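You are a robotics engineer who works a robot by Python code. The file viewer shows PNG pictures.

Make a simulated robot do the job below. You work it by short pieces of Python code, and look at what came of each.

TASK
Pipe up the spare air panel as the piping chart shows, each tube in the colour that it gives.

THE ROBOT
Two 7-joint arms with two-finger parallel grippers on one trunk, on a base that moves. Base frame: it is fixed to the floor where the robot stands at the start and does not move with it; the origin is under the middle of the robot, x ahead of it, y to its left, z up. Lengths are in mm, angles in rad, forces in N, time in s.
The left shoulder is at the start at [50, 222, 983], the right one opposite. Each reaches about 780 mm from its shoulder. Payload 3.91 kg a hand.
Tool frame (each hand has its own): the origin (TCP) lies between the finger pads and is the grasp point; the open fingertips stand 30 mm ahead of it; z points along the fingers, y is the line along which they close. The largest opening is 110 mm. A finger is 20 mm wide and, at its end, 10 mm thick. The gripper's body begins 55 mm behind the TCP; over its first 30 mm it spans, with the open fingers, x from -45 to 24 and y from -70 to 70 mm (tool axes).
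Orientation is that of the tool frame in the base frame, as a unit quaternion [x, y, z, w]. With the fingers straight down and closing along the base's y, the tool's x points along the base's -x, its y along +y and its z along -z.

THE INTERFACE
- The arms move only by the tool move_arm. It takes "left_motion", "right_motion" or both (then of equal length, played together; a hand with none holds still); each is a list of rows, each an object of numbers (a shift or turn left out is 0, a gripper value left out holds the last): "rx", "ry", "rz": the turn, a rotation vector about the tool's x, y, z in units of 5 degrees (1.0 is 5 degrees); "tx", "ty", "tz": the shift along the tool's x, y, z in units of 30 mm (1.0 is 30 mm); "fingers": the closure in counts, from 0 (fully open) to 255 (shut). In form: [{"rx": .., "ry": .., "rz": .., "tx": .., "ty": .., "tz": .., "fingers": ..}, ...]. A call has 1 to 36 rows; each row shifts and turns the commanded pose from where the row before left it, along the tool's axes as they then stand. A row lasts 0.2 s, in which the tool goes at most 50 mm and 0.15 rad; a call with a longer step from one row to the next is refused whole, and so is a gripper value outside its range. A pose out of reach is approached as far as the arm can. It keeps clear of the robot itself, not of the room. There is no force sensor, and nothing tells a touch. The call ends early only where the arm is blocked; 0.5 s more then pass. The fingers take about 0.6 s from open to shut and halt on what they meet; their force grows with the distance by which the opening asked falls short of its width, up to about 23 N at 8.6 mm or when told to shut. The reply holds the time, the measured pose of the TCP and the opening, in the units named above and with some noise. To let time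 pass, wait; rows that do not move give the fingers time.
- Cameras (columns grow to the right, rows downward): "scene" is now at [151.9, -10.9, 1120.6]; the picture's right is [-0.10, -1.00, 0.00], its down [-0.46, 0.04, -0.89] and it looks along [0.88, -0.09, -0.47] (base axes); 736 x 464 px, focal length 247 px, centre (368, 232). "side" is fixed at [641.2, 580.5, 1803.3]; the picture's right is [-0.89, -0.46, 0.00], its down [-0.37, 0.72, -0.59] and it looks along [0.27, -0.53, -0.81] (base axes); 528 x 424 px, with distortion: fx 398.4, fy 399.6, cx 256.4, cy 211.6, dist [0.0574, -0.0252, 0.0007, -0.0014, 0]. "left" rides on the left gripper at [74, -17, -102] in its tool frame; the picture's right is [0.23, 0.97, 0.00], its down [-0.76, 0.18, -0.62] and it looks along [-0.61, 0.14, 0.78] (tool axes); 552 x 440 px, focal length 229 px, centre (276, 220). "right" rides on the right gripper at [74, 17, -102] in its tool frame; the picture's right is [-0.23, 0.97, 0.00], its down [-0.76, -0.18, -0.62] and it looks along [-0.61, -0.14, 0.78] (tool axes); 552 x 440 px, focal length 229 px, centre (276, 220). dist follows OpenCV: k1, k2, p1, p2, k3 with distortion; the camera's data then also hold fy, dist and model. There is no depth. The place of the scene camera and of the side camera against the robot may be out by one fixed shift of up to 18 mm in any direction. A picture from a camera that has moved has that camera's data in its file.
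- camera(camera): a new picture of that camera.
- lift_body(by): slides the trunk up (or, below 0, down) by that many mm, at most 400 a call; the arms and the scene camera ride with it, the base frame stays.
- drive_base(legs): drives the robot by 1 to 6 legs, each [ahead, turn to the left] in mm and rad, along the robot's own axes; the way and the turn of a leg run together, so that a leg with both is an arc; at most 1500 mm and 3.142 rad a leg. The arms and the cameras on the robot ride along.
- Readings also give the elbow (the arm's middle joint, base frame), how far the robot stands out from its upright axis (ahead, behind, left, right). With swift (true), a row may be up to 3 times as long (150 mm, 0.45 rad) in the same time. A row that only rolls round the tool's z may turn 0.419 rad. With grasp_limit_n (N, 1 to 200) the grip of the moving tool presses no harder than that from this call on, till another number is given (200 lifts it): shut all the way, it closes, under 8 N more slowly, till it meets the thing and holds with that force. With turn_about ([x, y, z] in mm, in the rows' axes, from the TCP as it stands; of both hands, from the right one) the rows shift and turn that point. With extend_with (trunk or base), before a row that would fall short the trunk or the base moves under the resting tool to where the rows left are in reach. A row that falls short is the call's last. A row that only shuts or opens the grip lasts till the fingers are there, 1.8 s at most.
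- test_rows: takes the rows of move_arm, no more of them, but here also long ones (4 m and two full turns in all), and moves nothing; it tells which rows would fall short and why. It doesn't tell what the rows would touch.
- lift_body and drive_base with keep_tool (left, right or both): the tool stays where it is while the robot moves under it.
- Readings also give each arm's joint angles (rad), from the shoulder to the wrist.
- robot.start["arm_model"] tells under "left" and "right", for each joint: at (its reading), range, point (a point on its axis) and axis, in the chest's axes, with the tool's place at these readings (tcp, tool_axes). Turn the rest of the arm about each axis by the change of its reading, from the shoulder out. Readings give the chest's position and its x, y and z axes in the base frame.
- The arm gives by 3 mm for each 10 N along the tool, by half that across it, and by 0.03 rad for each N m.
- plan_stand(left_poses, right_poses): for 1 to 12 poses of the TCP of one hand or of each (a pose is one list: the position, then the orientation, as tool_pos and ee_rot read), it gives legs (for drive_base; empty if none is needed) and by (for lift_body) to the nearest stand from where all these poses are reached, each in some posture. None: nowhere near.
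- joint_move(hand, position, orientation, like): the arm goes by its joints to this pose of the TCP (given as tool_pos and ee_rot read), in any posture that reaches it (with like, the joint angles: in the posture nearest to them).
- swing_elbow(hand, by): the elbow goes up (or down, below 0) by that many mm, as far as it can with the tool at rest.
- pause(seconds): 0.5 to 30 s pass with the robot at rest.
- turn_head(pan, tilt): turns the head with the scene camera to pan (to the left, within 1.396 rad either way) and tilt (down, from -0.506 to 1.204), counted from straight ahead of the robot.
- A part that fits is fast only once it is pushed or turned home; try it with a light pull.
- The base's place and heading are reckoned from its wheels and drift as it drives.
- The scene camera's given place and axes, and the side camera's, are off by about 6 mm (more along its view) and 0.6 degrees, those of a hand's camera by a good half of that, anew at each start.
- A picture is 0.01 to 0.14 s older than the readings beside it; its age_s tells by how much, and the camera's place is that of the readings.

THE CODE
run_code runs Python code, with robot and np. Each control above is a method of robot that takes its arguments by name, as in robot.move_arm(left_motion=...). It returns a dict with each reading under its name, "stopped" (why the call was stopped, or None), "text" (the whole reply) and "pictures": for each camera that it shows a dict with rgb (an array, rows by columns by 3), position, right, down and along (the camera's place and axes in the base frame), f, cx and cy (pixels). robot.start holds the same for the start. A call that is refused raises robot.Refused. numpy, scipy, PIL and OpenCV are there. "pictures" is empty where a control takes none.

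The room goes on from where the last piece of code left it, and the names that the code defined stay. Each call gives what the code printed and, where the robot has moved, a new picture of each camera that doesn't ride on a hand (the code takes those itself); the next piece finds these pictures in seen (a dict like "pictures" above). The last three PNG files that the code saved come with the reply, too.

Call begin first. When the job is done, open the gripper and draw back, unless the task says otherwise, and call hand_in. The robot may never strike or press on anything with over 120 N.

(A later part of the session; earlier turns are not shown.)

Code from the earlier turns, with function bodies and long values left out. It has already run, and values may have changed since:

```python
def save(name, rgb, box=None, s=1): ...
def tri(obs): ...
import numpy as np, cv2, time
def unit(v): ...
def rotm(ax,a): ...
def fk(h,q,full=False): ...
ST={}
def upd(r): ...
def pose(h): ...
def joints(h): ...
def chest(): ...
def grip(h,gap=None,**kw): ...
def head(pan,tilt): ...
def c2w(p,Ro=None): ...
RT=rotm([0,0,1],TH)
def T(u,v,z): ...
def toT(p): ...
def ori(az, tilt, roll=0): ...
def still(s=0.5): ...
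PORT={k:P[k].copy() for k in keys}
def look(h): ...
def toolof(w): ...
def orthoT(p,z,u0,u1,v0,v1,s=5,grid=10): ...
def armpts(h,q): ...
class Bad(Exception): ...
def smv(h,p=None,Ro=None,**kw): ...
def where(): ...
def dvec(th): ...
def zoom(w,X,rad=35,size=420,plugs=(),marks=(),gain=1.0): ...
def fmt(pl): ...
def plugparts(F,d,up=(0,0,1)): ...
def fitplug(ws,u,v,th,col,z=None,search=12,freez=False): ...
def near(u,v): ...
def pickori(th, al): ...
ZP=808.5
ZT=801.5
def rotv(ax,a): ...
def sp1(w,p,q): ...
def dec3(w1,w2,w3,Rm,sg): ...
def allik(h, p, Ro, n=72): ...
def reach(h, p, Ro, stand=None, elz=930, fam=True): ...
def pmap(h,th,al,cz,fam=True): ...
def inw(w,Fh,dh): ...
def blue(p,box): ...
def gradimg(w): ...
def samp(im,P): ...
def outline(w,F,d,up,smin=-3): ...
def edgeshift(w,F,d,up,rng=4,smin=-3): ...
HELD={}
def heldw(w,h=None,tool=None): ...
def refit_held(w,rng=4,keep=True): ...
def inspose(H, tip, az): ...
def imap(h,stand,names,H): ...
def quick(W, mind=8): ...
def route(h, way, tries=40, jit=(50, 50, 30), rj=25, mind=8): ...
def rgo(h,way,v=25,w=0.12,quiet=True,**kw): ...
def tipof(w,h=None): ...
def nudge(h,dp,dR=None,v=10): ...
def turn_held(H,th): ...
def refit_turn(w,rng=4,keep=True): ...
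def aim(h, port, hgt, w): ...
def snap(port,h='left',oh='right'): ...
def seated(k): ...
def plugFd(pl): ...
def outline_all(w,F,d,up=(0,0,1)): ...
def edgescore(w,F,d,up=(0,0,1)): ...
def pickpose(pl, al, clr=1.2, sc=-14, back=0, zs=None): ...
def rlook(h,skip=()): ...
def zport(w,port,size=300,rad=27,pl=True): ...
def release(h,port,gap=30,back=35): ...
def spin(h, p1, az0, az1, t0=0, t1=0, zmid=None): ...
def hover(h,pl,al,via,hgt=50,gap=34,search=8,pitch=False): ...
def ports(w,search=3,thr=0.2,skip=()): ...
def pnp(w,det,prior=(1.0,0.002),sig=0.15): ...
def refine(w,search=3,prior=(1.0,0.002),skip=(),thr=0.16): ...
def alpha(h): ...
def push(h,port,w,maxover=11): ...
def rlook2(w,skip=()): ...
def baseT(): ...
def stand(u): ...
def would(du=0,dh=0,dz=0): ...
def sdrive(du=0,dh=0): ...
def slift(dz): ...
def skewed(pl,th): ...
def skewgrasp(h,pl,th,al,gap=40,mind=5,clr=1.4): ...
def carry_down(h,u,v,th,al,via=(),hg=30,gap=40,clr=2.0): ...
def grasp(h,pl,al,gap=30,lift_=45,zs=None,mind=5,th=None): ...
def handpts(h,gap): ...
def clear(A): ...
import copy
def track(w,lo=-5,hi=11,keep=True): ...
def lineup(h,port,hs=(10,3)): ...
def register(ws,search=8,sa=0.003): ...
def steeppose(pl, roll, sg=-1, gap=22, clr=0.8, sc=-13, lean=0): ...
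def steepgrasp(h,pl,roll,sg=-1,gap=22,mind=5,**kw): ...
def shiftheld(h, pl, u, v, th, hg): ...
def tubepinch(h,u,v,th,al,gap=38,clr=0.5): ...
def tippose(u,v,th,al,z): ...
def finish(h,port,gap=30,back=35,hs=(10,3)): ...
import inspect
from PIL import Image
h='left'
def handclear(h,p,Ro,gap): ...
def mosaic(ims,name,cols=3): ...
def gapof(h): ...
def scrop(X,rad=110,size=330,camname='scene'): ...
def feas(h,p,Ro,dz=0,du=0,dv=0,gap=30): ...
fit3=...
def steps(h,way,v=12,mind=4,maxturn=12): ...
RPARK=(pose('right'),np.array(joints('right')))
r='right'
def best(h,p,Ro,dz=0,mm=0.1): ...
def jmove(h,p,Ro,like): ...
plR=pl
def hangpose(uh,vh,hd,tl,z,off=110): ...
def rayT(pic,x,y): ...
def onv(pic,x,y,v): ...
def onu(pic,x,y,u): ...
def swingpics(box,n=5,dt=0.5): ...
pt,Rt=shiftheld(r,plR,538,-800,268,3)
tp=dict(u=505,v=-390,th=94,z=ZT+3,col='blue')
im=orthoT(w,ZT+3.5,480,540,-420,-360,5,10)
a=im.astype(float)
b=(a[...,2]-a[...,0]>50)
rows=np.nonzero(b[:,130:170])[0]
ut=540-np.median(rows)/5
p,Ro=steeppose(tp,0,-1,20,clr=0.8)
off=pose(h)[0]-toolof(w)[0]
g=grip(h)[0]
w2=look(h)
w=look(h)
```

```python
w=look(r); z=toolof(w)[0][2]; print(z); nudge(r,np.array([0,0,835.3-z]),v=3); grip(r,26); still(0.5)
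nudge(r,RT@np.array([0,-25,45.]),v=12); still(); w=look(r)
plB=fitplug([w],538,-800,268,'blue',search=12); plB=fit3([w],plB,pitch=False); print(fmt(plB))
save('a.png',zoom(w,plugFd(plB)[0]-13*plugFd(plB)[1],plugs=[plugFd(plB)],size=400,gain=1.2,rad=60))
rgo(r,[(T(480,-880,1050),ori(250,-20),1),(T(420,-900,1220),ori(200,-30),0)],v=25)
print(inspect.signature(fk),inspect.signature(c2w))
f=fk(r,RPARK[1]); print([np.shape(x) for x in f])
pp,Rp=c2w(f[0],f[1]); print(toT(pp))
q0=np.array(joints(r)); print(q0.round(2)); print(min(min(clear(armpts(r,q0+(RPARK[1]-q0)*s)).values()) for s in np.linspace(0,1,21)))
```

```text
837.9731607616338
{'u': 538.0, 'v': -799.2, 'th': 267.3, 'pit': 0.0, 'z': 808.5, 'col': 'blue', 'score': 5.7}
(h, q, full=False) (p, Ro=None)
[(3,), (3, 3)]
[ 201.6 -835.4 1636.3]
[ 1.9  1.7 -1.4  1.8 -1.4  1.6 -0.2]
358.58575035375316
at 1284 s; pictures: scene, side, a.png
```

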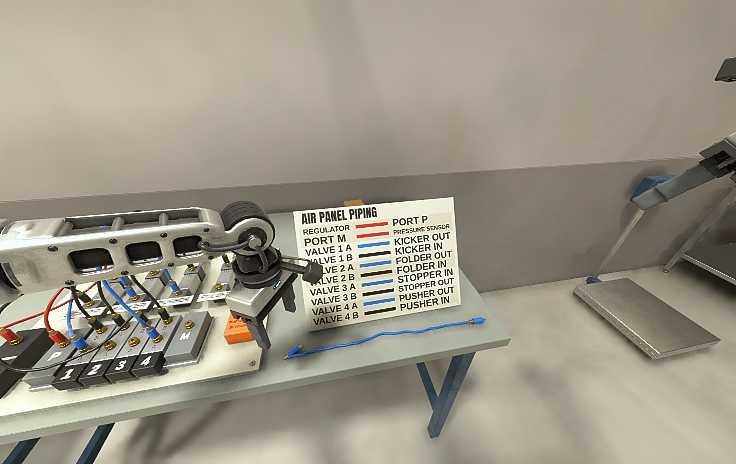

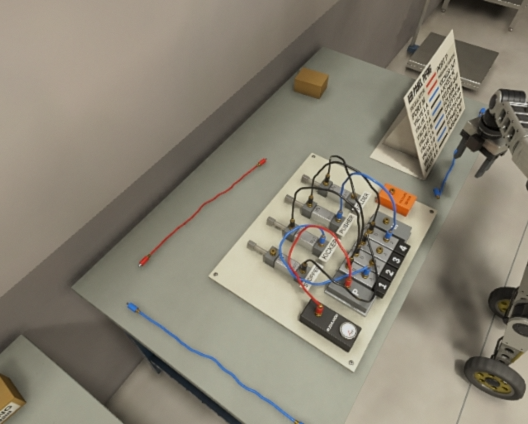

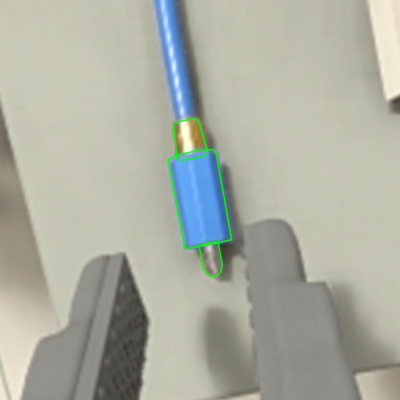

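```python
try: jmove(r,pp,Rp,RPARK[1])
except robot.Refused as e: print('refused',e)
where()
for al,sk in ((36,8),(42,8),(42,12)):
    p,Ro=pickpose(skewed(plB,plB['th']+sk),al); print(al,sk,handclear(h,p,Ro,28))
    for du in (180,230,280):
        print('   ',du,[feas(h,p,Ro,dz,du=du) for dz in (0,-80)])
```

```text
None
left [ 513.5 -329.8  979.9] z [0.0, -0.01, -1.0] x [-0.5, -0.87, 0.0] gap 70.1 q [1.52, 0.44, -1.74, 1.6, -1.63, 1.38, -0.92] elbow [ 384.7  -77.3 1226.3]
right [ 202.7 -835.5 1641.1] z [0.19, 0.28, 0.94] x [-0.05, 0.96, -0.28] gap 25.6 q [2.36, -0.03, 1.18, 2.01, 0.69, -1.96, 0.58] elbow [ 309.2 -640.1 1461.8]
36 8 (np.float64(-1.3), [-45.0, -72.0, -55.0, 0.0], [602.0, -704.0, 824.0])
    180 ['D587', 'no D550']
    230 ['no D569', 'no D531']
    280 ['no D555', 'no D516']
42 8 (np.float64(3.0), [-45.0, -72.0, -55.0, 0.0], [602.0, -706.0, 834.0])
    180 ['D590', 'no D555']
    230 ['no D572', 'no D536']
    280 ['no D557', 'no D521']
42 12 (np.float64(8.9), [-45.0, -72.0, -55.0, 0.0], [595.0, -702.0, 834.0])
    180 ['D586', 'no D552']
    230 ['no D569', 'no D534']
    280 ['no D556', 'no D520']
at 1290 s; pictures: scene, side
```

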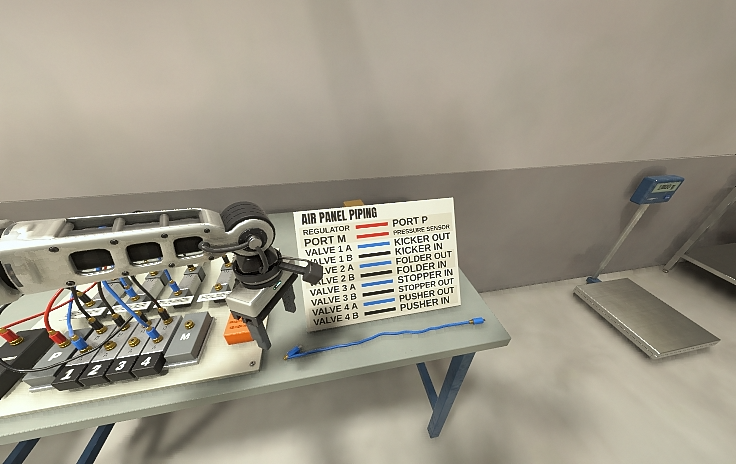

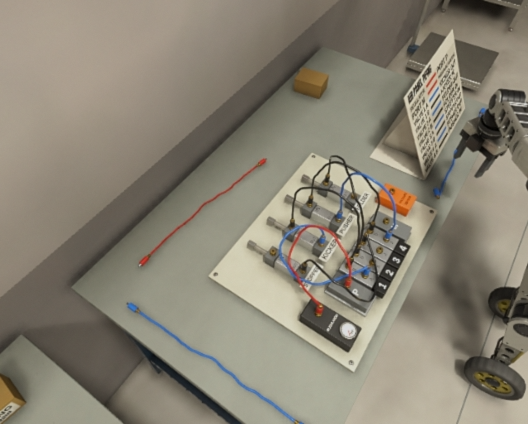

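```python
import contextlib
@contextlib.contextmanager
def atstand(ub,vb,dh,dz=0):
    old=(ST['chest position'],ST['chest axes']); c,Rc=chest(); b=baseT()
    rel=c-T(b[0],b[1],0); Rz=rotm([0,0,1],dh-b[2])
    ST['chest position']=T(ub,vb,0)+Rz@rel+[0,0,dz]; ST['chest axes']=(Rz@Rc).T
    try: yield
    finally: ST['chest position'],ST['chest axes']=old
p,Ro=pickpose(skewed(plB,plB['th']+10),44)
for ub,vb,dh in [(200,-403,-0.4),(200,-403,-0.6),(200,-403,-0.8),(250,-403,-0.5),(250,-403,-0.7),(200,-500,-0.4),(200,-500,-0.6),(220,-650,0),(220,-750,0)]:
    with atstand(ub,vb,dh): print(ub,vb,dh,[feas(h,p,Ro,dz) for dz in (0,-80)],'| hi',feas(h,T(520,-520,1330),ori(90,-15)),'| r',round(min(clear(armpts(r,joints(r))).values())))
```

```text
200 -403 -0.4 ['m0.22 D544 chart 7 j7 0.3', 'm0.31 D507 chart 7 j7 0.4'] | hi m0.53 D413 chart 293 j7 0.1 | r 482
200 -403 -0.6 ['m0.20 D510 chart 7 j7 0.7', 'm0.32 D470 chart 7 j7 0.9'] | hi m0.47 D381 chart 293 j7 0.3 | r 539
200 -403 -0.8 ['m0.04 D474 chart 7 j7 0.7', 'm0.18 D432 chart 7 j7 1.0'] | hi m0.37 D351 chart 261 j7 0.4 | r 583
250 -403 -0.5 ['m0.14 D513 chart 7 j7 1.0', 'm0.28 D474 chart 7 j7 1.1'] | hi m0.50 D379 chart 275 j7 0.4 | r 466
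250 -403 -0.7 ['no D480', 'm0.15 D439 chart 7 j7 1.2'] | hi m0.42 D350 chart 239 j7 0.6 | r 525
200 -500 -0.4 ['m0.22 D471 chart 7 j7 0.3', 'm0.30 D429 chart 7 j7 0.6'] | hi m0.44 D363 chart 293 j7 0.1 | r 481
200 -500 -0.6 ['m0.09 D438 chart 7 j7 0.2', 'm0.17 D392 chart 7 j7 0.6'] | hi m0.37 D335 chart 287 j7 0.2 | r 537
220 -650 0 ['m0.48 D433 chart 7 j7 -0.1', 'm0.50 D386 chart 7 j7 0.1'] | hi m0.38 D370 chart 293 j7 -0.4 | r 365
220 -750 0 ['m0.65 D392 chart 7 j7 -0.4', 'm0.47 D339 chart 7 j7 -0.3'] | hi m0.36 D372 chart 293 j7 -0.8 | r 378
at 1290 s; pictures: none, as the robot has not moved
```

```python
rgo(h,[(T(450,-300,1180),ori(110,-20),0)],v=25)
sdrive(145); sdrive(0,-0.45); head(0.0,0.6); where()
grip(h,40)
p,Ro=pickpose(skewed(plB,plB['th']+10),45)
rgo(h,[(T(510,-680,1050),ori(98,-35),1),(p+RT@[-8,0,70],Ro,0)],v=22); still(); w=look(h)
Image.fromarray(w['rgb']).resize((1104,880)).save('a.png')
save('b.png',orthoT(w,ZP-3,470,640,-880,-700,4,10))
```

```text
base [147.5, -431.7, -0.14] None stands [446.0, 293.0, 489.0, 538.0]
stand [202.056, -405.175, -0.003] {}
base [150.4, -427.8, -0.571] None stands [447.0, 293.0, 489.0, 538.0]
stand [204.438, -400.939, -0.434] {}
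left [ 603.6 -478.6 1179.7] z [-0.03, -0.33, -0.94] x [-0.09, -0.94, 0.33] gap 70.1 q [1.81, 0.82, -1.44, 2.02, -1.29, 1.43, 0.02] elbow [ 621.4 -132.9 1293.6]
right [ 151.7 -857.5 1641.6] z [0.29, 0.17, 0.94] x [0.36, 0.89, -0.28] gap 25.6 q [2.36, -0.03, 1.18, 2.01, 0.68, -1.96, 0.58] elbow [ 332.9 -726.2 1458.3]
at 1304 s; pictures: scene, side, a.png, b.png
```

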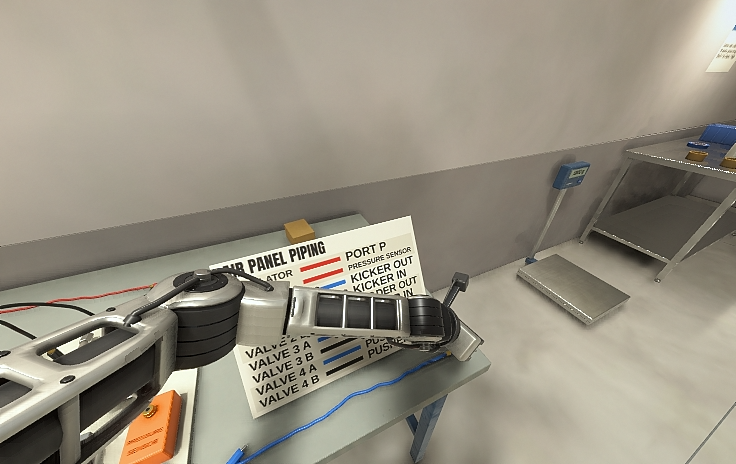

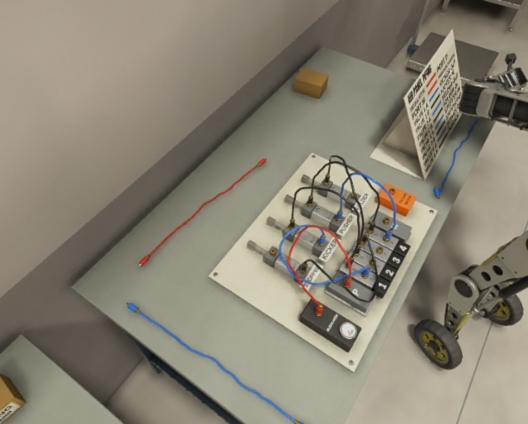

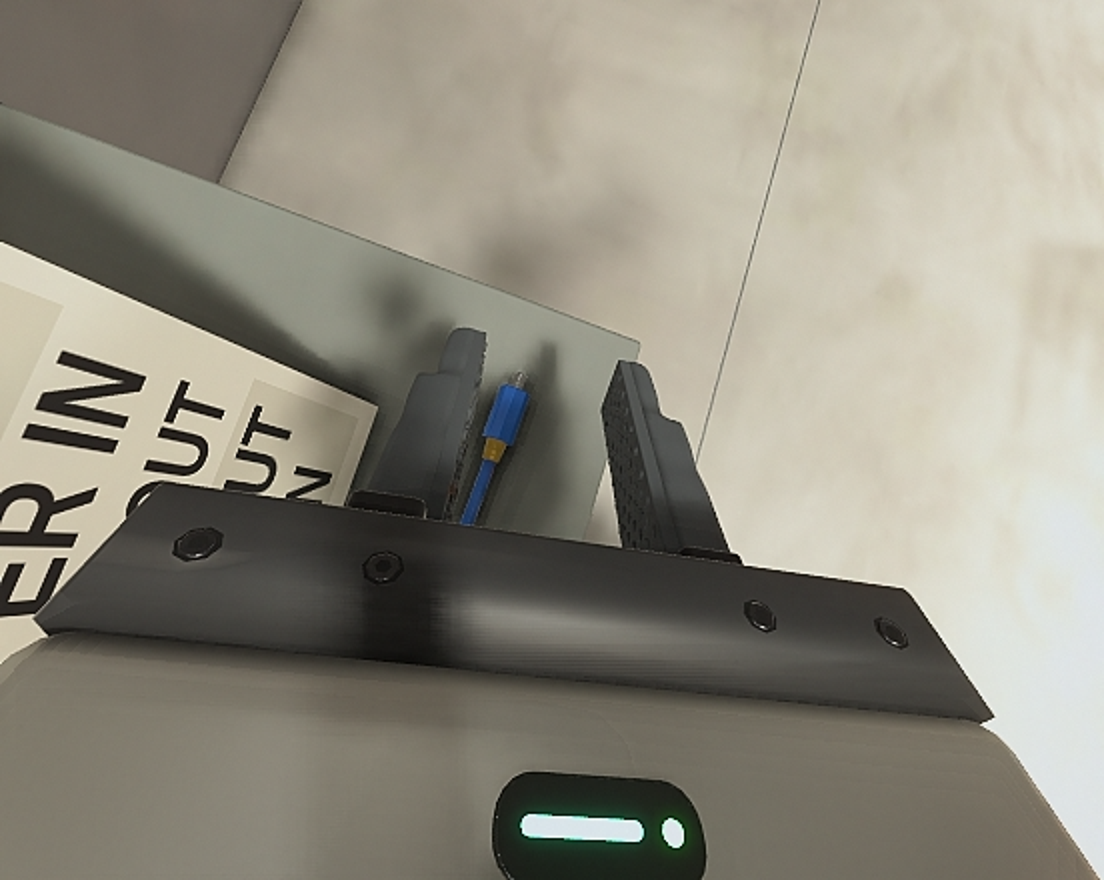

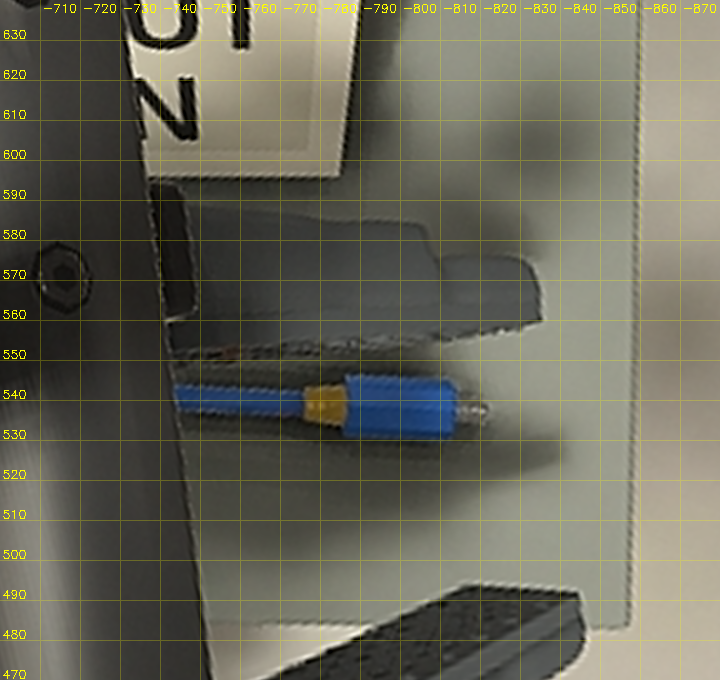

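```python
pl=fitplug([w],538,-800,268,'blue',search=5); pl=fit3([w],pl,pitch=False); print(fmt(pl))
th=pl['th']+10; p,Ro=pickpose(skewed(pl,th),45)
A=handpts(h,28); B=np.array([toT(x) for x in p+A[:,:3]@Ro.T]); cl=((B-[596,0,805])@unit([-267,0,149])-A[:,3]); print('board clearance',cl.min())
assert cl.min()>11
rgo(h,[(p+[0,0,45],Ro,0)],v=12)
_smv=smv
def smv(h,p,Ro,v=15,mind=5): return nudge(h,p-pose(h)[0],Ro@pose(h)[1].T,v=8)
try: ims=grasp(h,pl,45,gap=28,th=th,lift_=50)
finally: smv=_smv
mosaic(ims,'a.png',cols=3)
```

```text
{'u': 538.4, 'v': -798.8, 'th': 267.5, 'pit': 0.0, 'z': 808.5, 'col': 'blue', 'score': 5.7}
board clearance 13.860377156235797
gap 14.2 tcp z 831.2 want 831.0 F [ 4.9  0.8 37. ] shift [1.5 0.8] q 4.6
turn turn -5.0 dy 0.3 q 1.1 alpha 39.9
at 1312 s; pictures: scene, side, a.png
```

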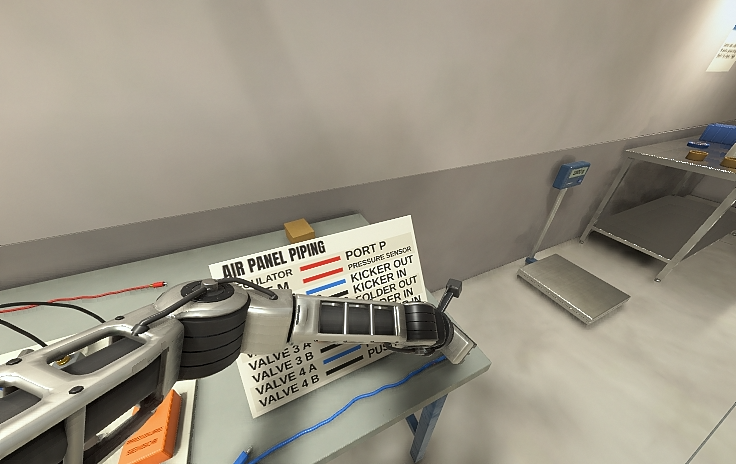

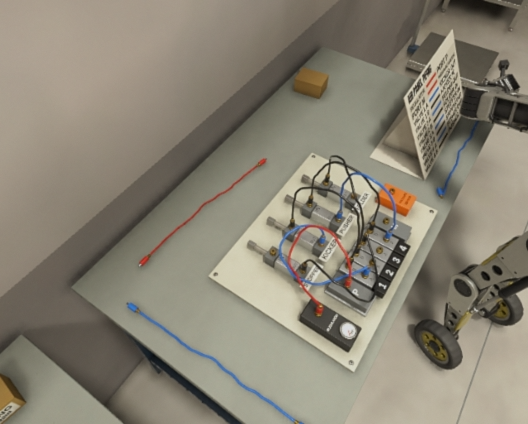

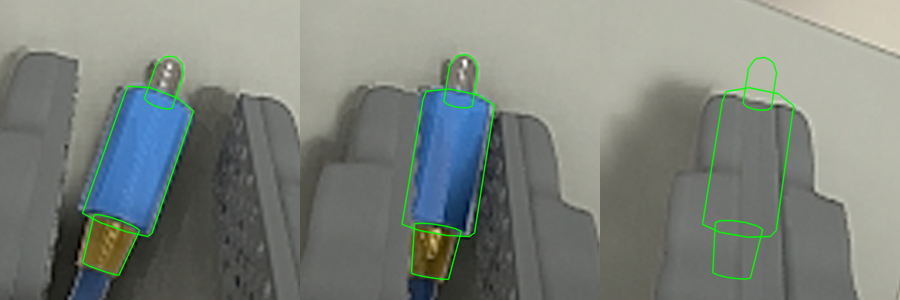

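```python
HELD.pop(h,None); grip(h,44); nudge(h,RT@np.array([-8,0,15.]),v=10); still(); w=look(h)
pl=fitplug([w],538,-800,268,'blue',search=20); pl=fit3([w],pl,pitch=False); print(fmt(pl))
save('b.png',orthoT(w,ZP-3,470,640,-880,-700,4,10))
nudge(h,RT@np.array([-5,-35,-20.]),v=10); still(); w2=look(h)
q=fit3([w,w2],pl,pitch=True,zfree=True); print(fmt(q))
mosaic([zoom(x,plugFd(pl)[0]-13*plugFd(pl)[1],plugs=[plugFd(pl)],size=400,gain=1.2,rad=35) for x in (w,w2)],'a.png',cols=2); where()
```

```text
{'u': 533.6, 'v': -807.7, 'th': 269.0, 'pit': 0.0, 'z': 808.5, 'col': 'blue', 'score': 5.7}
{'u': 534.5, 'v': -807.2, 'th': 269.2, 'pit': 7.5, 'z': 810.0, 'col': 'blue', 'score': 5.7}
left [ 523.5 -819.2  876.3] z [0.09, -0.7, -0.71] x [0.09, -0.7, 0.7] gap 44.0 q [1.14, -0.24, -1.84, 0.97, -2.32, 0.5, 0.66] elbow [ 537.7 -420.6 1117.6]
right [ 151.7 -857.5 1641.6] z [0.29, 0.17, 0.94] x [0.36, 0.89, -0.28] gap 25.6 q [2.36, -0.03, 1.18, 2.0, 0.68, -1.95, 0.58] elbow [ 332.1 -723.4 1455.7]
at 1317 s; pictures: scene, side, b.png, a.png
```

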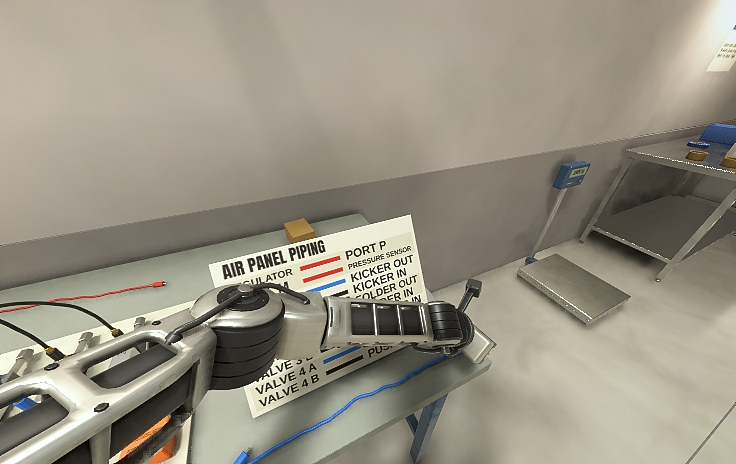

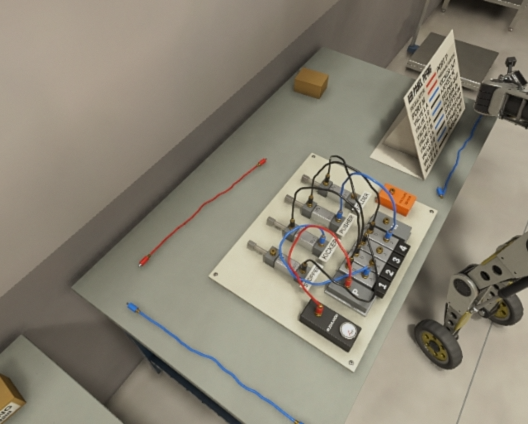

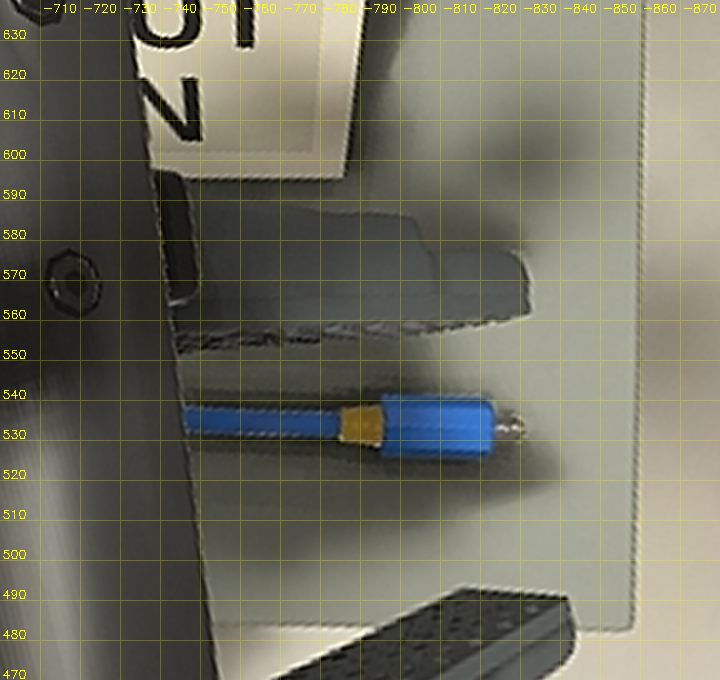

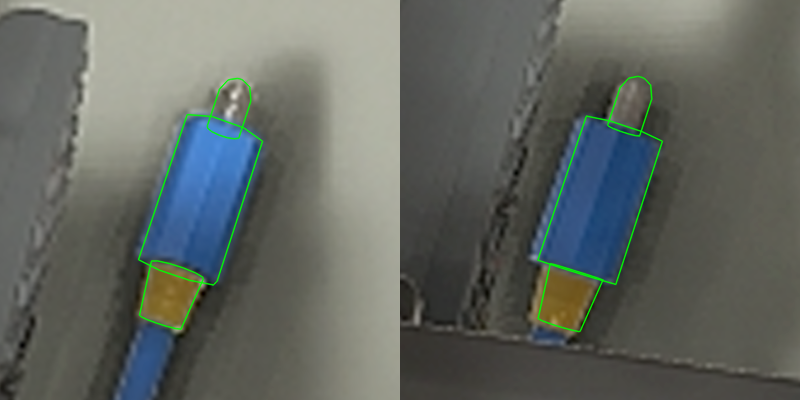

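```python
def grasp2(h,pl,al,gap=26,th=None,zs=None,sc=-12.4,clr=0.7,lift_=30,checked=True):
    sk=(lambda q:skewed(q,th)) if th is not None else (lambda q:q)
    pp=lambda q:pickpose(sk(q),al,clr=clr,sc=sc,zs=zs)
    p,Ro=pp(pl); grip(h,gap); still(0.5); w=look(h); off=pose(h)[0]-toolof(w)[0]
    if checked: smv(h,p+off+[0,0,8],Ro,v=12,mind=4)
    else: nudge(h,p+off+[0,0,8]-pose(h)[0],Ro@pose(h)[1].T,v=8)
    still(); w1=look(h); pl2=fit3([w1],pl,pitch=False)
    if np.hypot(pl2['u']-pl['u'],pl2['v']-pl['v'])>4: raise Bad('plug fit moved')
    for it in range(2):
        p,Ro=pp(pl2); tp,tR=toolof(w1)
        if it and np.linalg.norm(p-tp)<0.9: break
        nudge(h,p-tp,Ro@tR.T,v=4); still(); w1=look(h); q=fit3([w1],pl2,pitch=False)
        if np.hypot(pl2['u']-q['u'],pl2['v']-q['v'])<3: pl2=q
    g=grip(h)[0]; still(); w2=look(h); tp,tR=toolof(w2)
    F,d=plugFd(sk(pl2)); Fh=tR.T@(F-tp); dh=tR.T@d
    HELD[h]=dict(F=np.array([Fh[0],0,Fh[2]]),d=unit([dh[0],0,dh[2]]),col=pl['col'])
    ds,q=refit_held(w2,rng=4 if th is None else 6); H=HELD[h]; H['piv']=H['F']-14*H['d']; H['H0']=copy.deepcopy(H)
    print('gap',g,'tcp z %.1f want %.1f'%(tp[2],p[2]),'F',H['F'],'shift',ds,'q %.1f'%q)
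    z=lambda w:zoom(w,heldw(w)[0]-10*heldw(w)[1],size=300,rad=30,gain=1.3,plugs=[heldw(w)])
    im=[zoom(w1,plugFd(pl2)[0]-10*d,size=300,rad=30,gain=1.3,plugs=[plugFd(pl2)]),z(w2)]
    if not 11<g<16: print('ODD GAP'); return im
    for dz in (6,lift_-6):
        nudge(h,np.array([0,0,float(dz)]),v=5 if dz<8 else 10); still(); w3=look(h); g1=ST[h+'_finger_gap']; print('lift',dz,'gap',g1,track(w3,keep=False)); im.append(z(w3))
        if g1<11: print('LOST'); break
    return im
th=pl['th']+6; al=42; p,Ro=pickpose(skewed(pl,th),al,sc=-12.4,clr=0.7)
A=handpts(h,28); B=np.array([toT(x) for x in p+A[:,:3]@Ro.T]); cl=((B-[596,0,805])@unit([-267,0,149])-A[:,3]); print('board clearance',cl.min())
assert cl.min()>9
nudge(h,p+[0,0,45]-pose(h)[0],Ro@pose(h)[1].T,v=10)
ims=grasp2(h,pl,al,gap=26,th=th,checked=False,lift_=25)
mosaic(ims,'a.png',cols=4)
```

```text
board clearance 11.992749389873861
gap 13.9 tcp z 828.4 want 829.7 F [ 3.2 -0.3 33.1] shift [-0.4 -0.3] q 4.3
lift 6 gap 13.8 turn -0.5 dy 0.0 q 4.5 alpha 42.4
lift 19 gap 13.8 turn -0.5 dy 0.0 q 5.2 alpha 42.4
at 1327 s; pictures: scene, side, a.png
```

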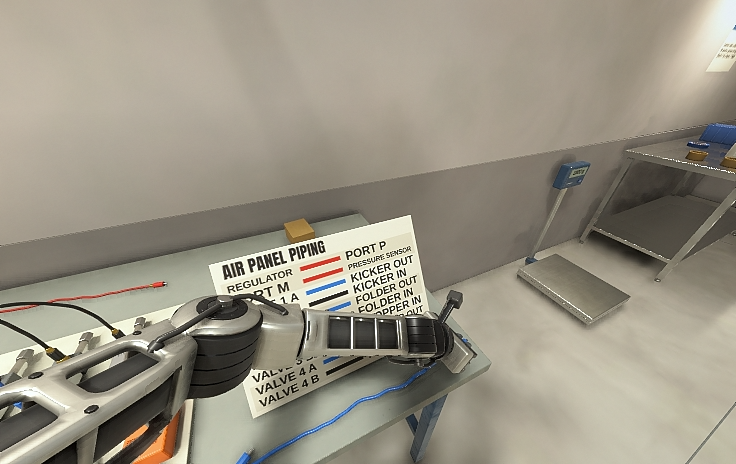

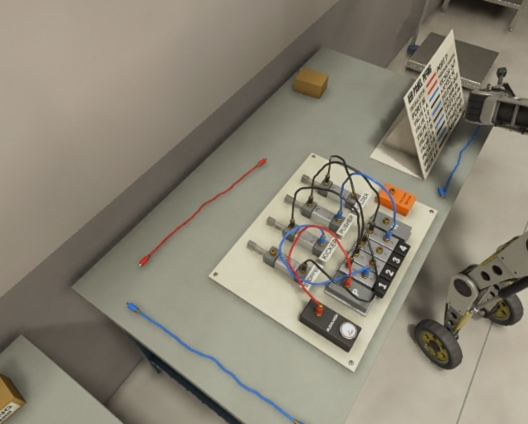

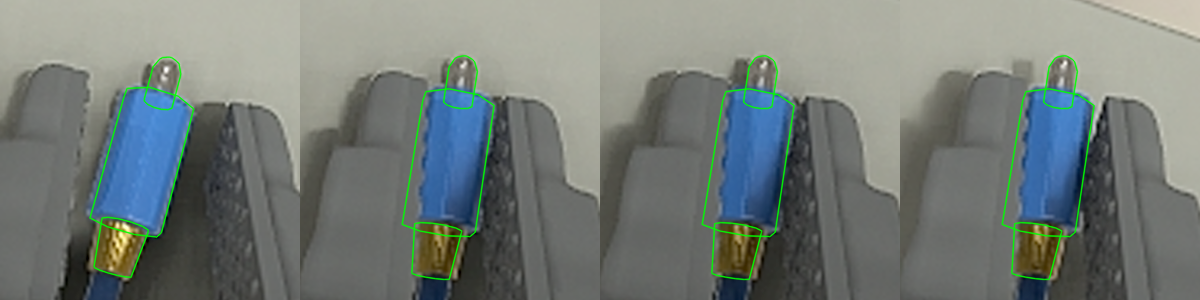

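```python
def steps(h,way,v=12,mind=4,maxturn=12,rad=110):
    A=[];B=[]; g0=ST[h+'_finger_gap']; good=True
    for p,Ro in way:
        try: rgo(h,[(p,Ro,0)],v=v,mind=mind)
        except Bad as e: print('refused',e); good=False; break
        still(0.5); w=look(h); t=track(w,keep=False); g=ST[h+'_finger_gap']
        print(toT(pose(h)[0]).round(0),t,'gap',g)
        A.append(zoom(w,heldw(w)[0]-16*heldw(w)[1],size=260,rad=35,gain=1.4,plugs=[heldw(w)])); B.append(scrop(pose(h)[0],rad=rad,size=260))
        if abs(g-g0)>0.7 or abs(float(t.split()[1]))>maxturn: print('stop'); good=False; break
    if A: mosaic(A+B,'a.png',cols=len(A))
    return good
nudge(h,RT@np.array([0,4,40.]),v=10)
steps(h,[(T(538,-775,970),ori(93,-47)),(T(545,-720,1080),ori(92,-45)),(T(550,-640,1180),ori(90,-42)),(T(555,-560,1245),ori(90,-40))],v=12,rad=160)
```

```text
[ 538. -775.  970.] turn -1.2 dy 0.0 q 5.7 alpha 42.4 gap 13.8
[ 544. -721. 1080.] turn -1.2 dy 0.0 q 5.6 alpha 42.4 gap 13.8
[ 550. -640. 1180.] turn -1.2 dy 0.0 q 4.1 alpha 42.4 gap 13.8
[ 555. -560. 1248.] turn 1.0 dy 0.0 q 4.2 alpha 42.4 gap 13.8
at 1340 s; pictures: scene, side, a.png
```

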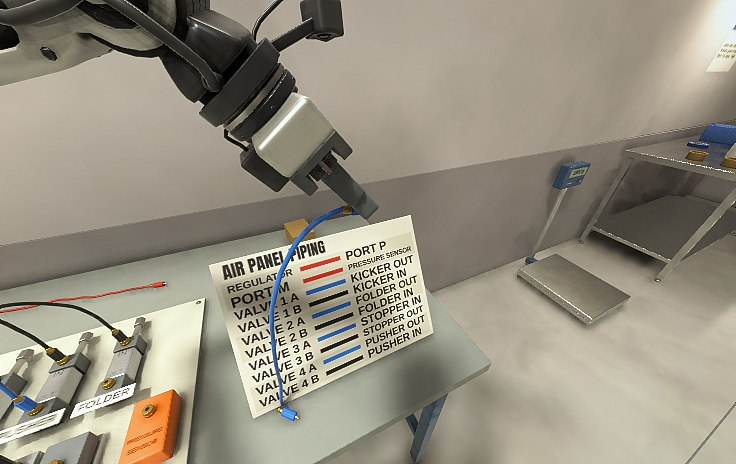

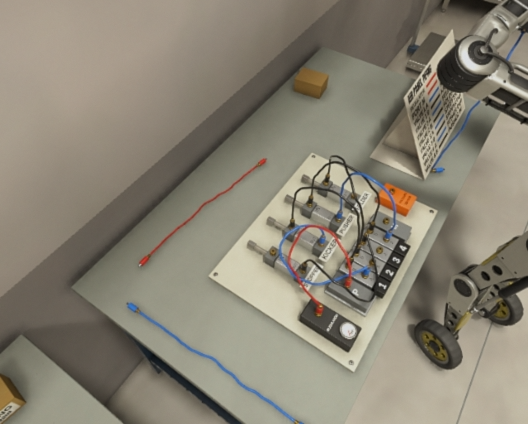

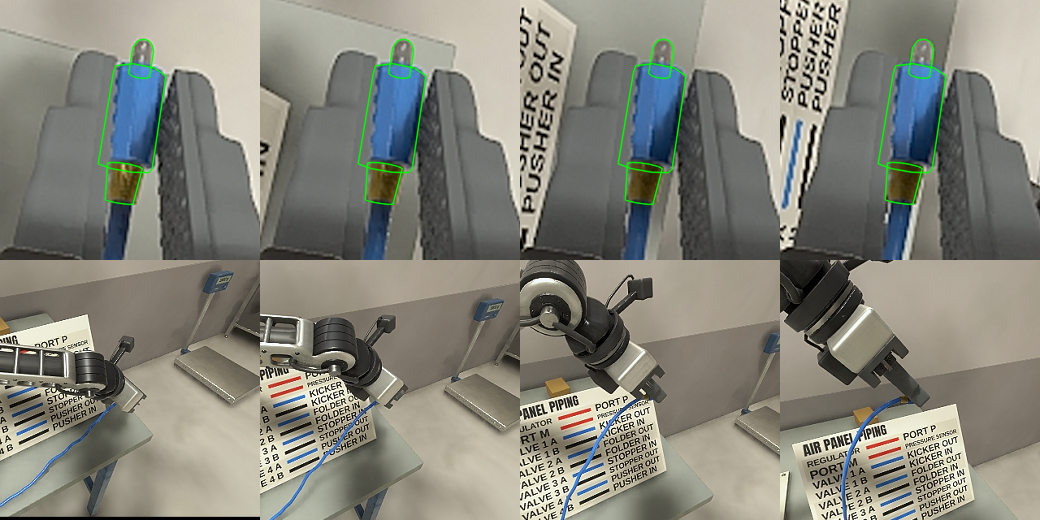

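```python
def kdrive(du,dh,hand='left'):
    res=robot.drive_base(legs=[[float(du),float(dh)]],keep_tool=hand); upd(res); print(res['stopped'],'stand',np.round(baseT(),3).tolist(),toT(pose(hand)[0]).round(0),ST[hand+'_finger_gap'])
with atstand(204,-401,0): print(feas(h,*pose(h)))
with atstand(300,-401,0): print(feas(h,T(700,-305,1310),ori(10,-15)),feas(h,T(820,-400,1300),ori(-10,-10)))
rgo(h,[(T(555,-520,1250),ori(90,-40),0)],v=8)
kdrive(0,-baseT()[2]); head(0.05,0.55); where()
```

```text
m0.59 D420 chart 191 j7 -0.1
m0.26 D481 chart 273 j7 -2.2 D597
None stand [203.162, -401.202, -0.013] [ 554. -523. 1248.] 13.8
left [ 554.1 -522.3 1248.4] z [0.0, -0.64, -0.76] x [-0.0, -0.76, 0.64] gap 13.8 q [1.86, 0.3, -1.37, 1.79, -1.23, 1.08, -0.0] elbow [ 536.2 -120.  1325.6]
right [ 341.5 -838.8 1642.2] z [0.19, 0.28, 0.94] x [-0.04, 0.96, -0.28] gap 25.6 q [2.35, -0.03, 1.17, 2.0, 0.69, -1.94, 0.59] elbow [ 452.7 -644.  1454.5]
at 1349 s; pictures: scene, side
```

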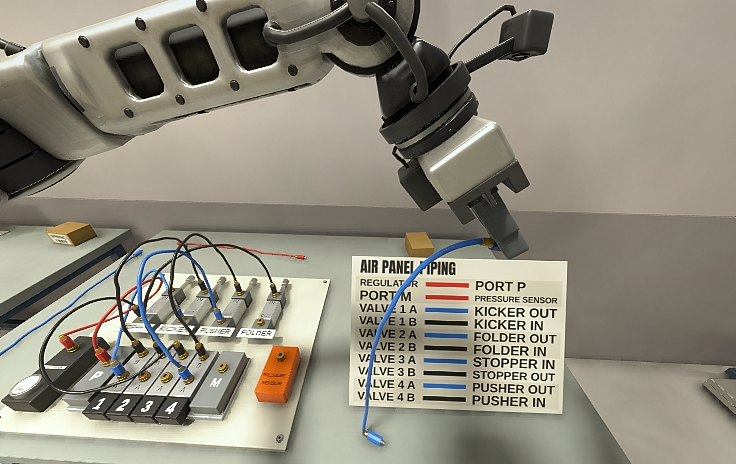

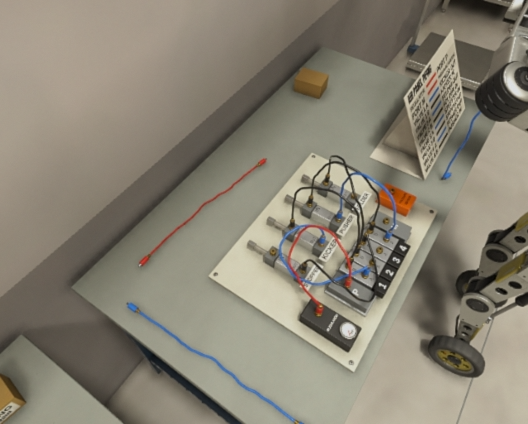

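```python
def hang2(uh,vh,az,tl,z,off=125): return T(uh-off*np.cos(np.radians(az)),vh-off*np.sin(np.radians(az)),z),ori(az,tl)
rgo(h,[hang2(552,-350,90,-39,1275)+(0,),hang2(552,-310,88,-37,1300)+(0,)],v=6,w=0.03); still(1)
rgo(h,[hang2(556,-305,85,-35,1345)+(0,)],v=4,w=0.03); upd(robot.pause(seconds=3)); print(ST['left_finger_gap'])
```

```text
13.8
at 1359 s; pictures: scene, side
```

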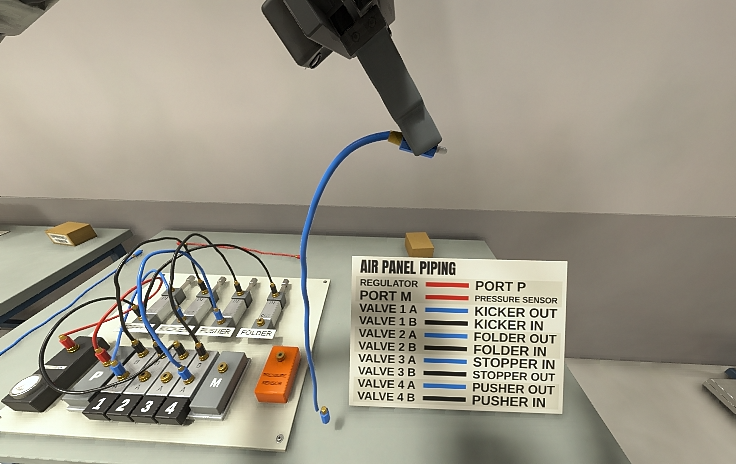

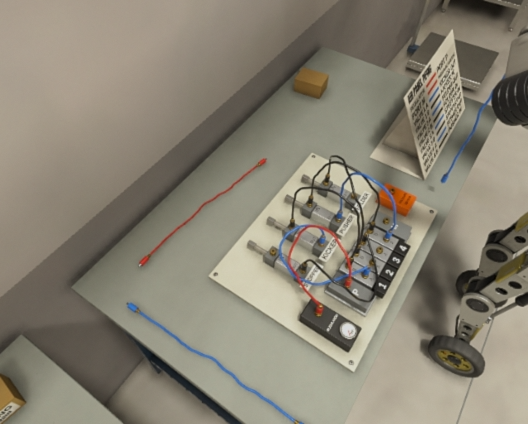

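```python
upd(robot.pause(seconds=10))
def bluetip(pic,box):
    a=pic['rgb'].astype(float); m=(a[...,2]-a[...,0]>60); m[:box[1]]=0; m[box[3]:]=0; m[:,:box[0]]=0; m[:,box[2]:]=0
    ys,xs=np.nonzero(m); k=ys>ys.max()-8; return xs[k].mean(),ys[k].mean()
a=robot.camera(camera='scene')['pictures']['scene']; b=robot.camera(camera='side')['pictures']['side']
pa=bluetip(a,(290,380,348,460)); pb=bluetip(b,(425,150,480,215)); X=tri([(a,)+pa,(b,)+pb]); X=X[0] if isinstance(X,tuple) else X; print(pa,pb,toT(X))
way=[hang2(680,-303,52,-20,1330)+(0,),hang2(815,-303,18,-8,1318)+(0,)]
rgo(h,way,v=6,w=0.025); upd(robot.pause(seconds=4)); print(ST['left_finger_gap'])
```

```text
(np.float64(320.125), np.float64(415.0625)) (np.float64(441.73333333333335), np.float64(179.66666666666666)) [ 551.  -316.1  879.7]
13.8
at 1387 s; pictures: scene, side
```

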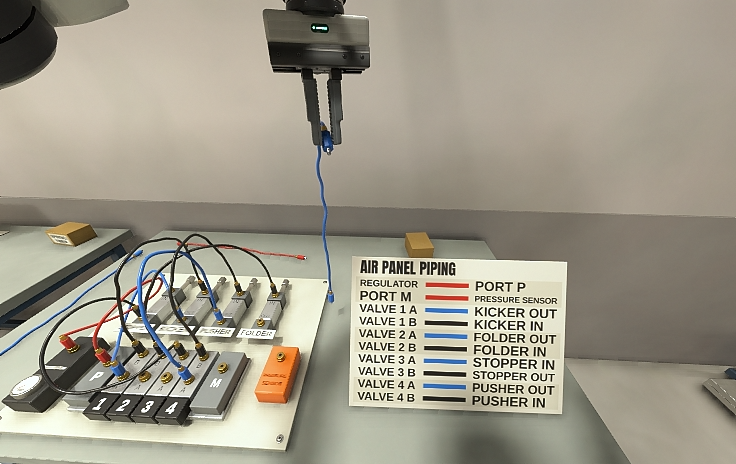

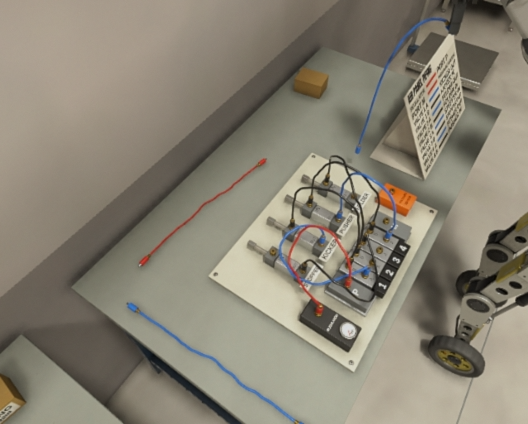

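```python
rgo(h,[hang2(840,-305,12,4,1300)+(0,)],v=5,w=0.025)
with atstand(300,-401,0): print(feas(h,*pose(h)),feas(h,*hang2(920,-350,0,4,1295)))
with atstand(376,-401,0): print(feas(h,*hang2(920,-350,0,4,1295)),feas(h,*hang2(968,-485,-20,4,1285)))
kdrive(100,0.013)
rgo(h,[hang2(920,-350,0,4,1295)+(0,)],v=6,w=0.025)
kdrive(376-baseT()[0],0)
rgo(h,[hang2(968,-485,-20,4,1285)+(0,)],v=6,w=0.025); upd(robot.pause(seconds=8)); where()
w=look(h); Image.fromarray(w['rgb']).resize((828,660)).save('a.png')
```

```text
m0.43 D459 chart 275 j7 -2.0 m0.40 D522 chart 270 j7 -2.4
m0.47 D461 chart 270 j7 -2.2 m0.36 D536 chart 252 j7 -2.6
None stand [306.694, -401.189, -0.003] [ 719. -332. 1301.] 13.8
None stand [373.866, -403.802, -0.003] [ 794. -352. 1294.] 13.8
left [ 849.9 -442.9 1285. ] z [0.07, -0.03, -1.0] x [-0.94, 0.34, -0.07] gap 13.8 q [2.11, -0.0, -1.63, 0.96, -1.12, 1.77, -2.48] elbow [ 680.7 -209.6 1393.8]
right [ 515.7 -839.7 1642. ] z [0.19, 0.28, 0.94] x [-0.05, 0.96, -0.28] gap 25.6 q [2.35, -0.03, 1.17, 2.01, 0.69, -1.94, 0.59] elbow [ 625.3 -645.1 1458. ]
at 1409 s; pictures: scene, side, a.png
```

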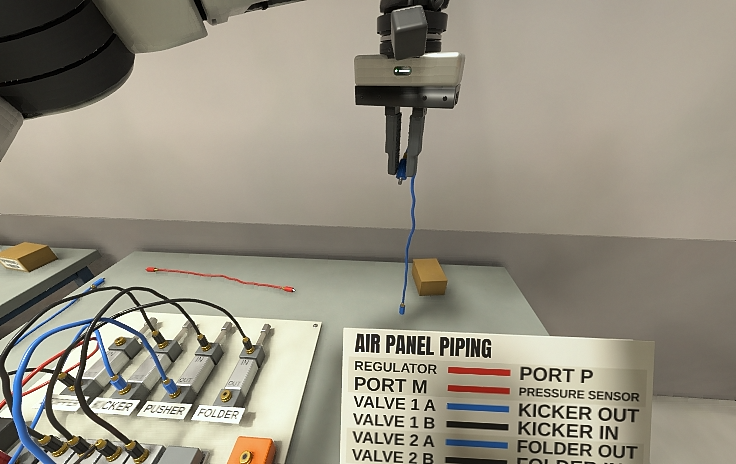

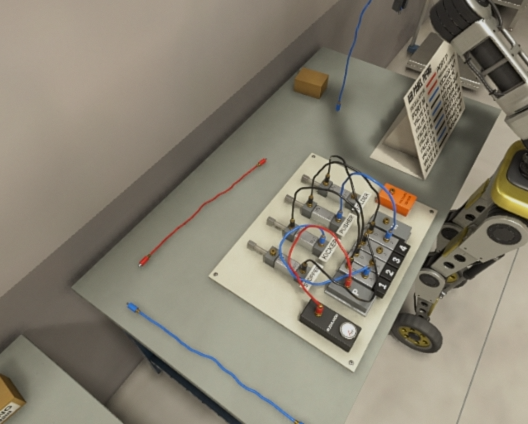

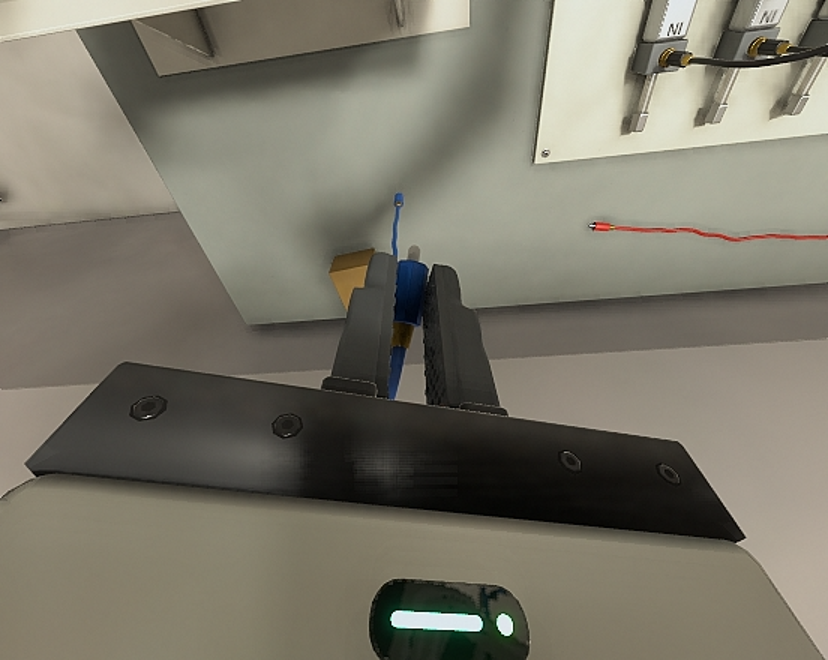

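```python
X=tri([(seen['scene'],401.5,310),(w,398/1.5,200/1.5)]); X=X[0] if isinstance(X,tuple) else X; X=toT(X); print('plug',X)
t0=toT(pose(h)[0]); zt=t0[2]-(X[2]-23-ZT); print('touch at tcp z',zt)
d=np.array([-0.53,0.85,0])
rgo(h,[(T(t0[0],t0[1],zt+2),ori(-20,4),0)],v=5); still(1)
ok=steps(h,[(T(t0[0]-18,t0[1]+32,zt-14),ori(-20,5)),(T(t0[0]-28,t0[1]+95,zt-45),ori(-18,8)),(T(812,-255,1130),ori(-10,14)),(T(780,-190,1035),ori(10,24))],v=9,rad=170)
```

```text
plug [ 980.  -481.9  847.1]
touch at tcp z 1262.3716780446334
[ 833. -413. 1249.] turn -1.2 dy 0.3 q 5.5 alpha 42.4 gap 13.8
[ 822. -349. 1218.] turn -1.2 dy 0.3 q 5.7 alpha 42.4 gap 13.8
[ 811. -254. 1127.] turn -1.2 dy 0.3 q 6.0 alpha 42.4 gap 13.8
[ 780. -190. 1037.] turn -0.5 dy 0.3 q 6.0 alpha 42.4 gap 13.8
at 1425 s; pictures: scene, side, a.png
```

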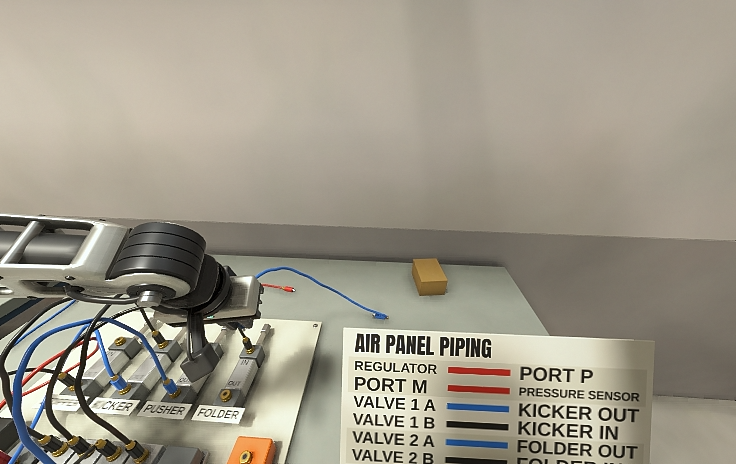

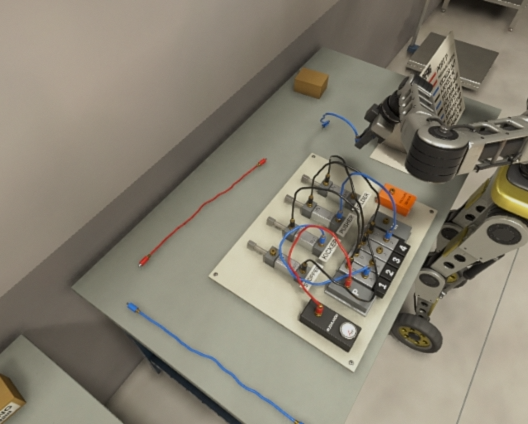

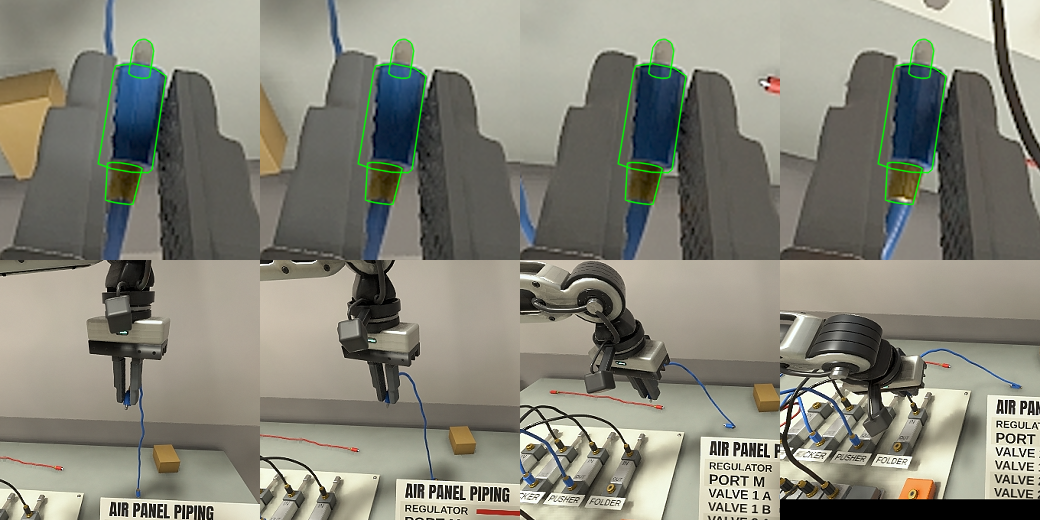

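```python
H=HELD[h]; G=copy.deepcopy(H['H0']); turn_held(G,np.radians(-0.5)); H['F']=G['F']+[0,0.3,0]; H['d']=G['d']; az=45
p,Ro=inspose(H,PORT['FOLD_OUT']+[0,0,45],az)
ok=steps(h,[(T(755,-165,985),ori(30,34)),(p,Ro)],v=9,rad=170)
w=look(h); register([w],search=22,sa=0.02); w=rlook(h); print(track(w,keep=False)); print(w['det'].keys())
Image.fromarray(w['rgb']).resize((1104,880)).save('b.png')
mosaic([zport(w,'FOLD_OUT'),zoom(w,heldw(w)[0]-10*heldw(w)[1],size=300,rad=30,gain=1.5,plugs=[heldw(w)])],'a.png',cols=2)
```

```text
[ 755. -164.  985.] turn -0.5 dy 0.3 q 5.7 alpha 41.9 gap 13.8
[ 732. -147.  946.] turn 0.2 dy 0.3 q 4.7 alpha 41.9 gap 13.8
panel [612.5  17.7 865.3] ang -0.1516 n [3] res 0.22
turn 0.2 dy 0.3 q 4.6 alpha 41.9
dict_keys(['M', '2A', 'FOLD_OUT'])
at 1429 s; pictures: scene, side, b.png, a.png
```

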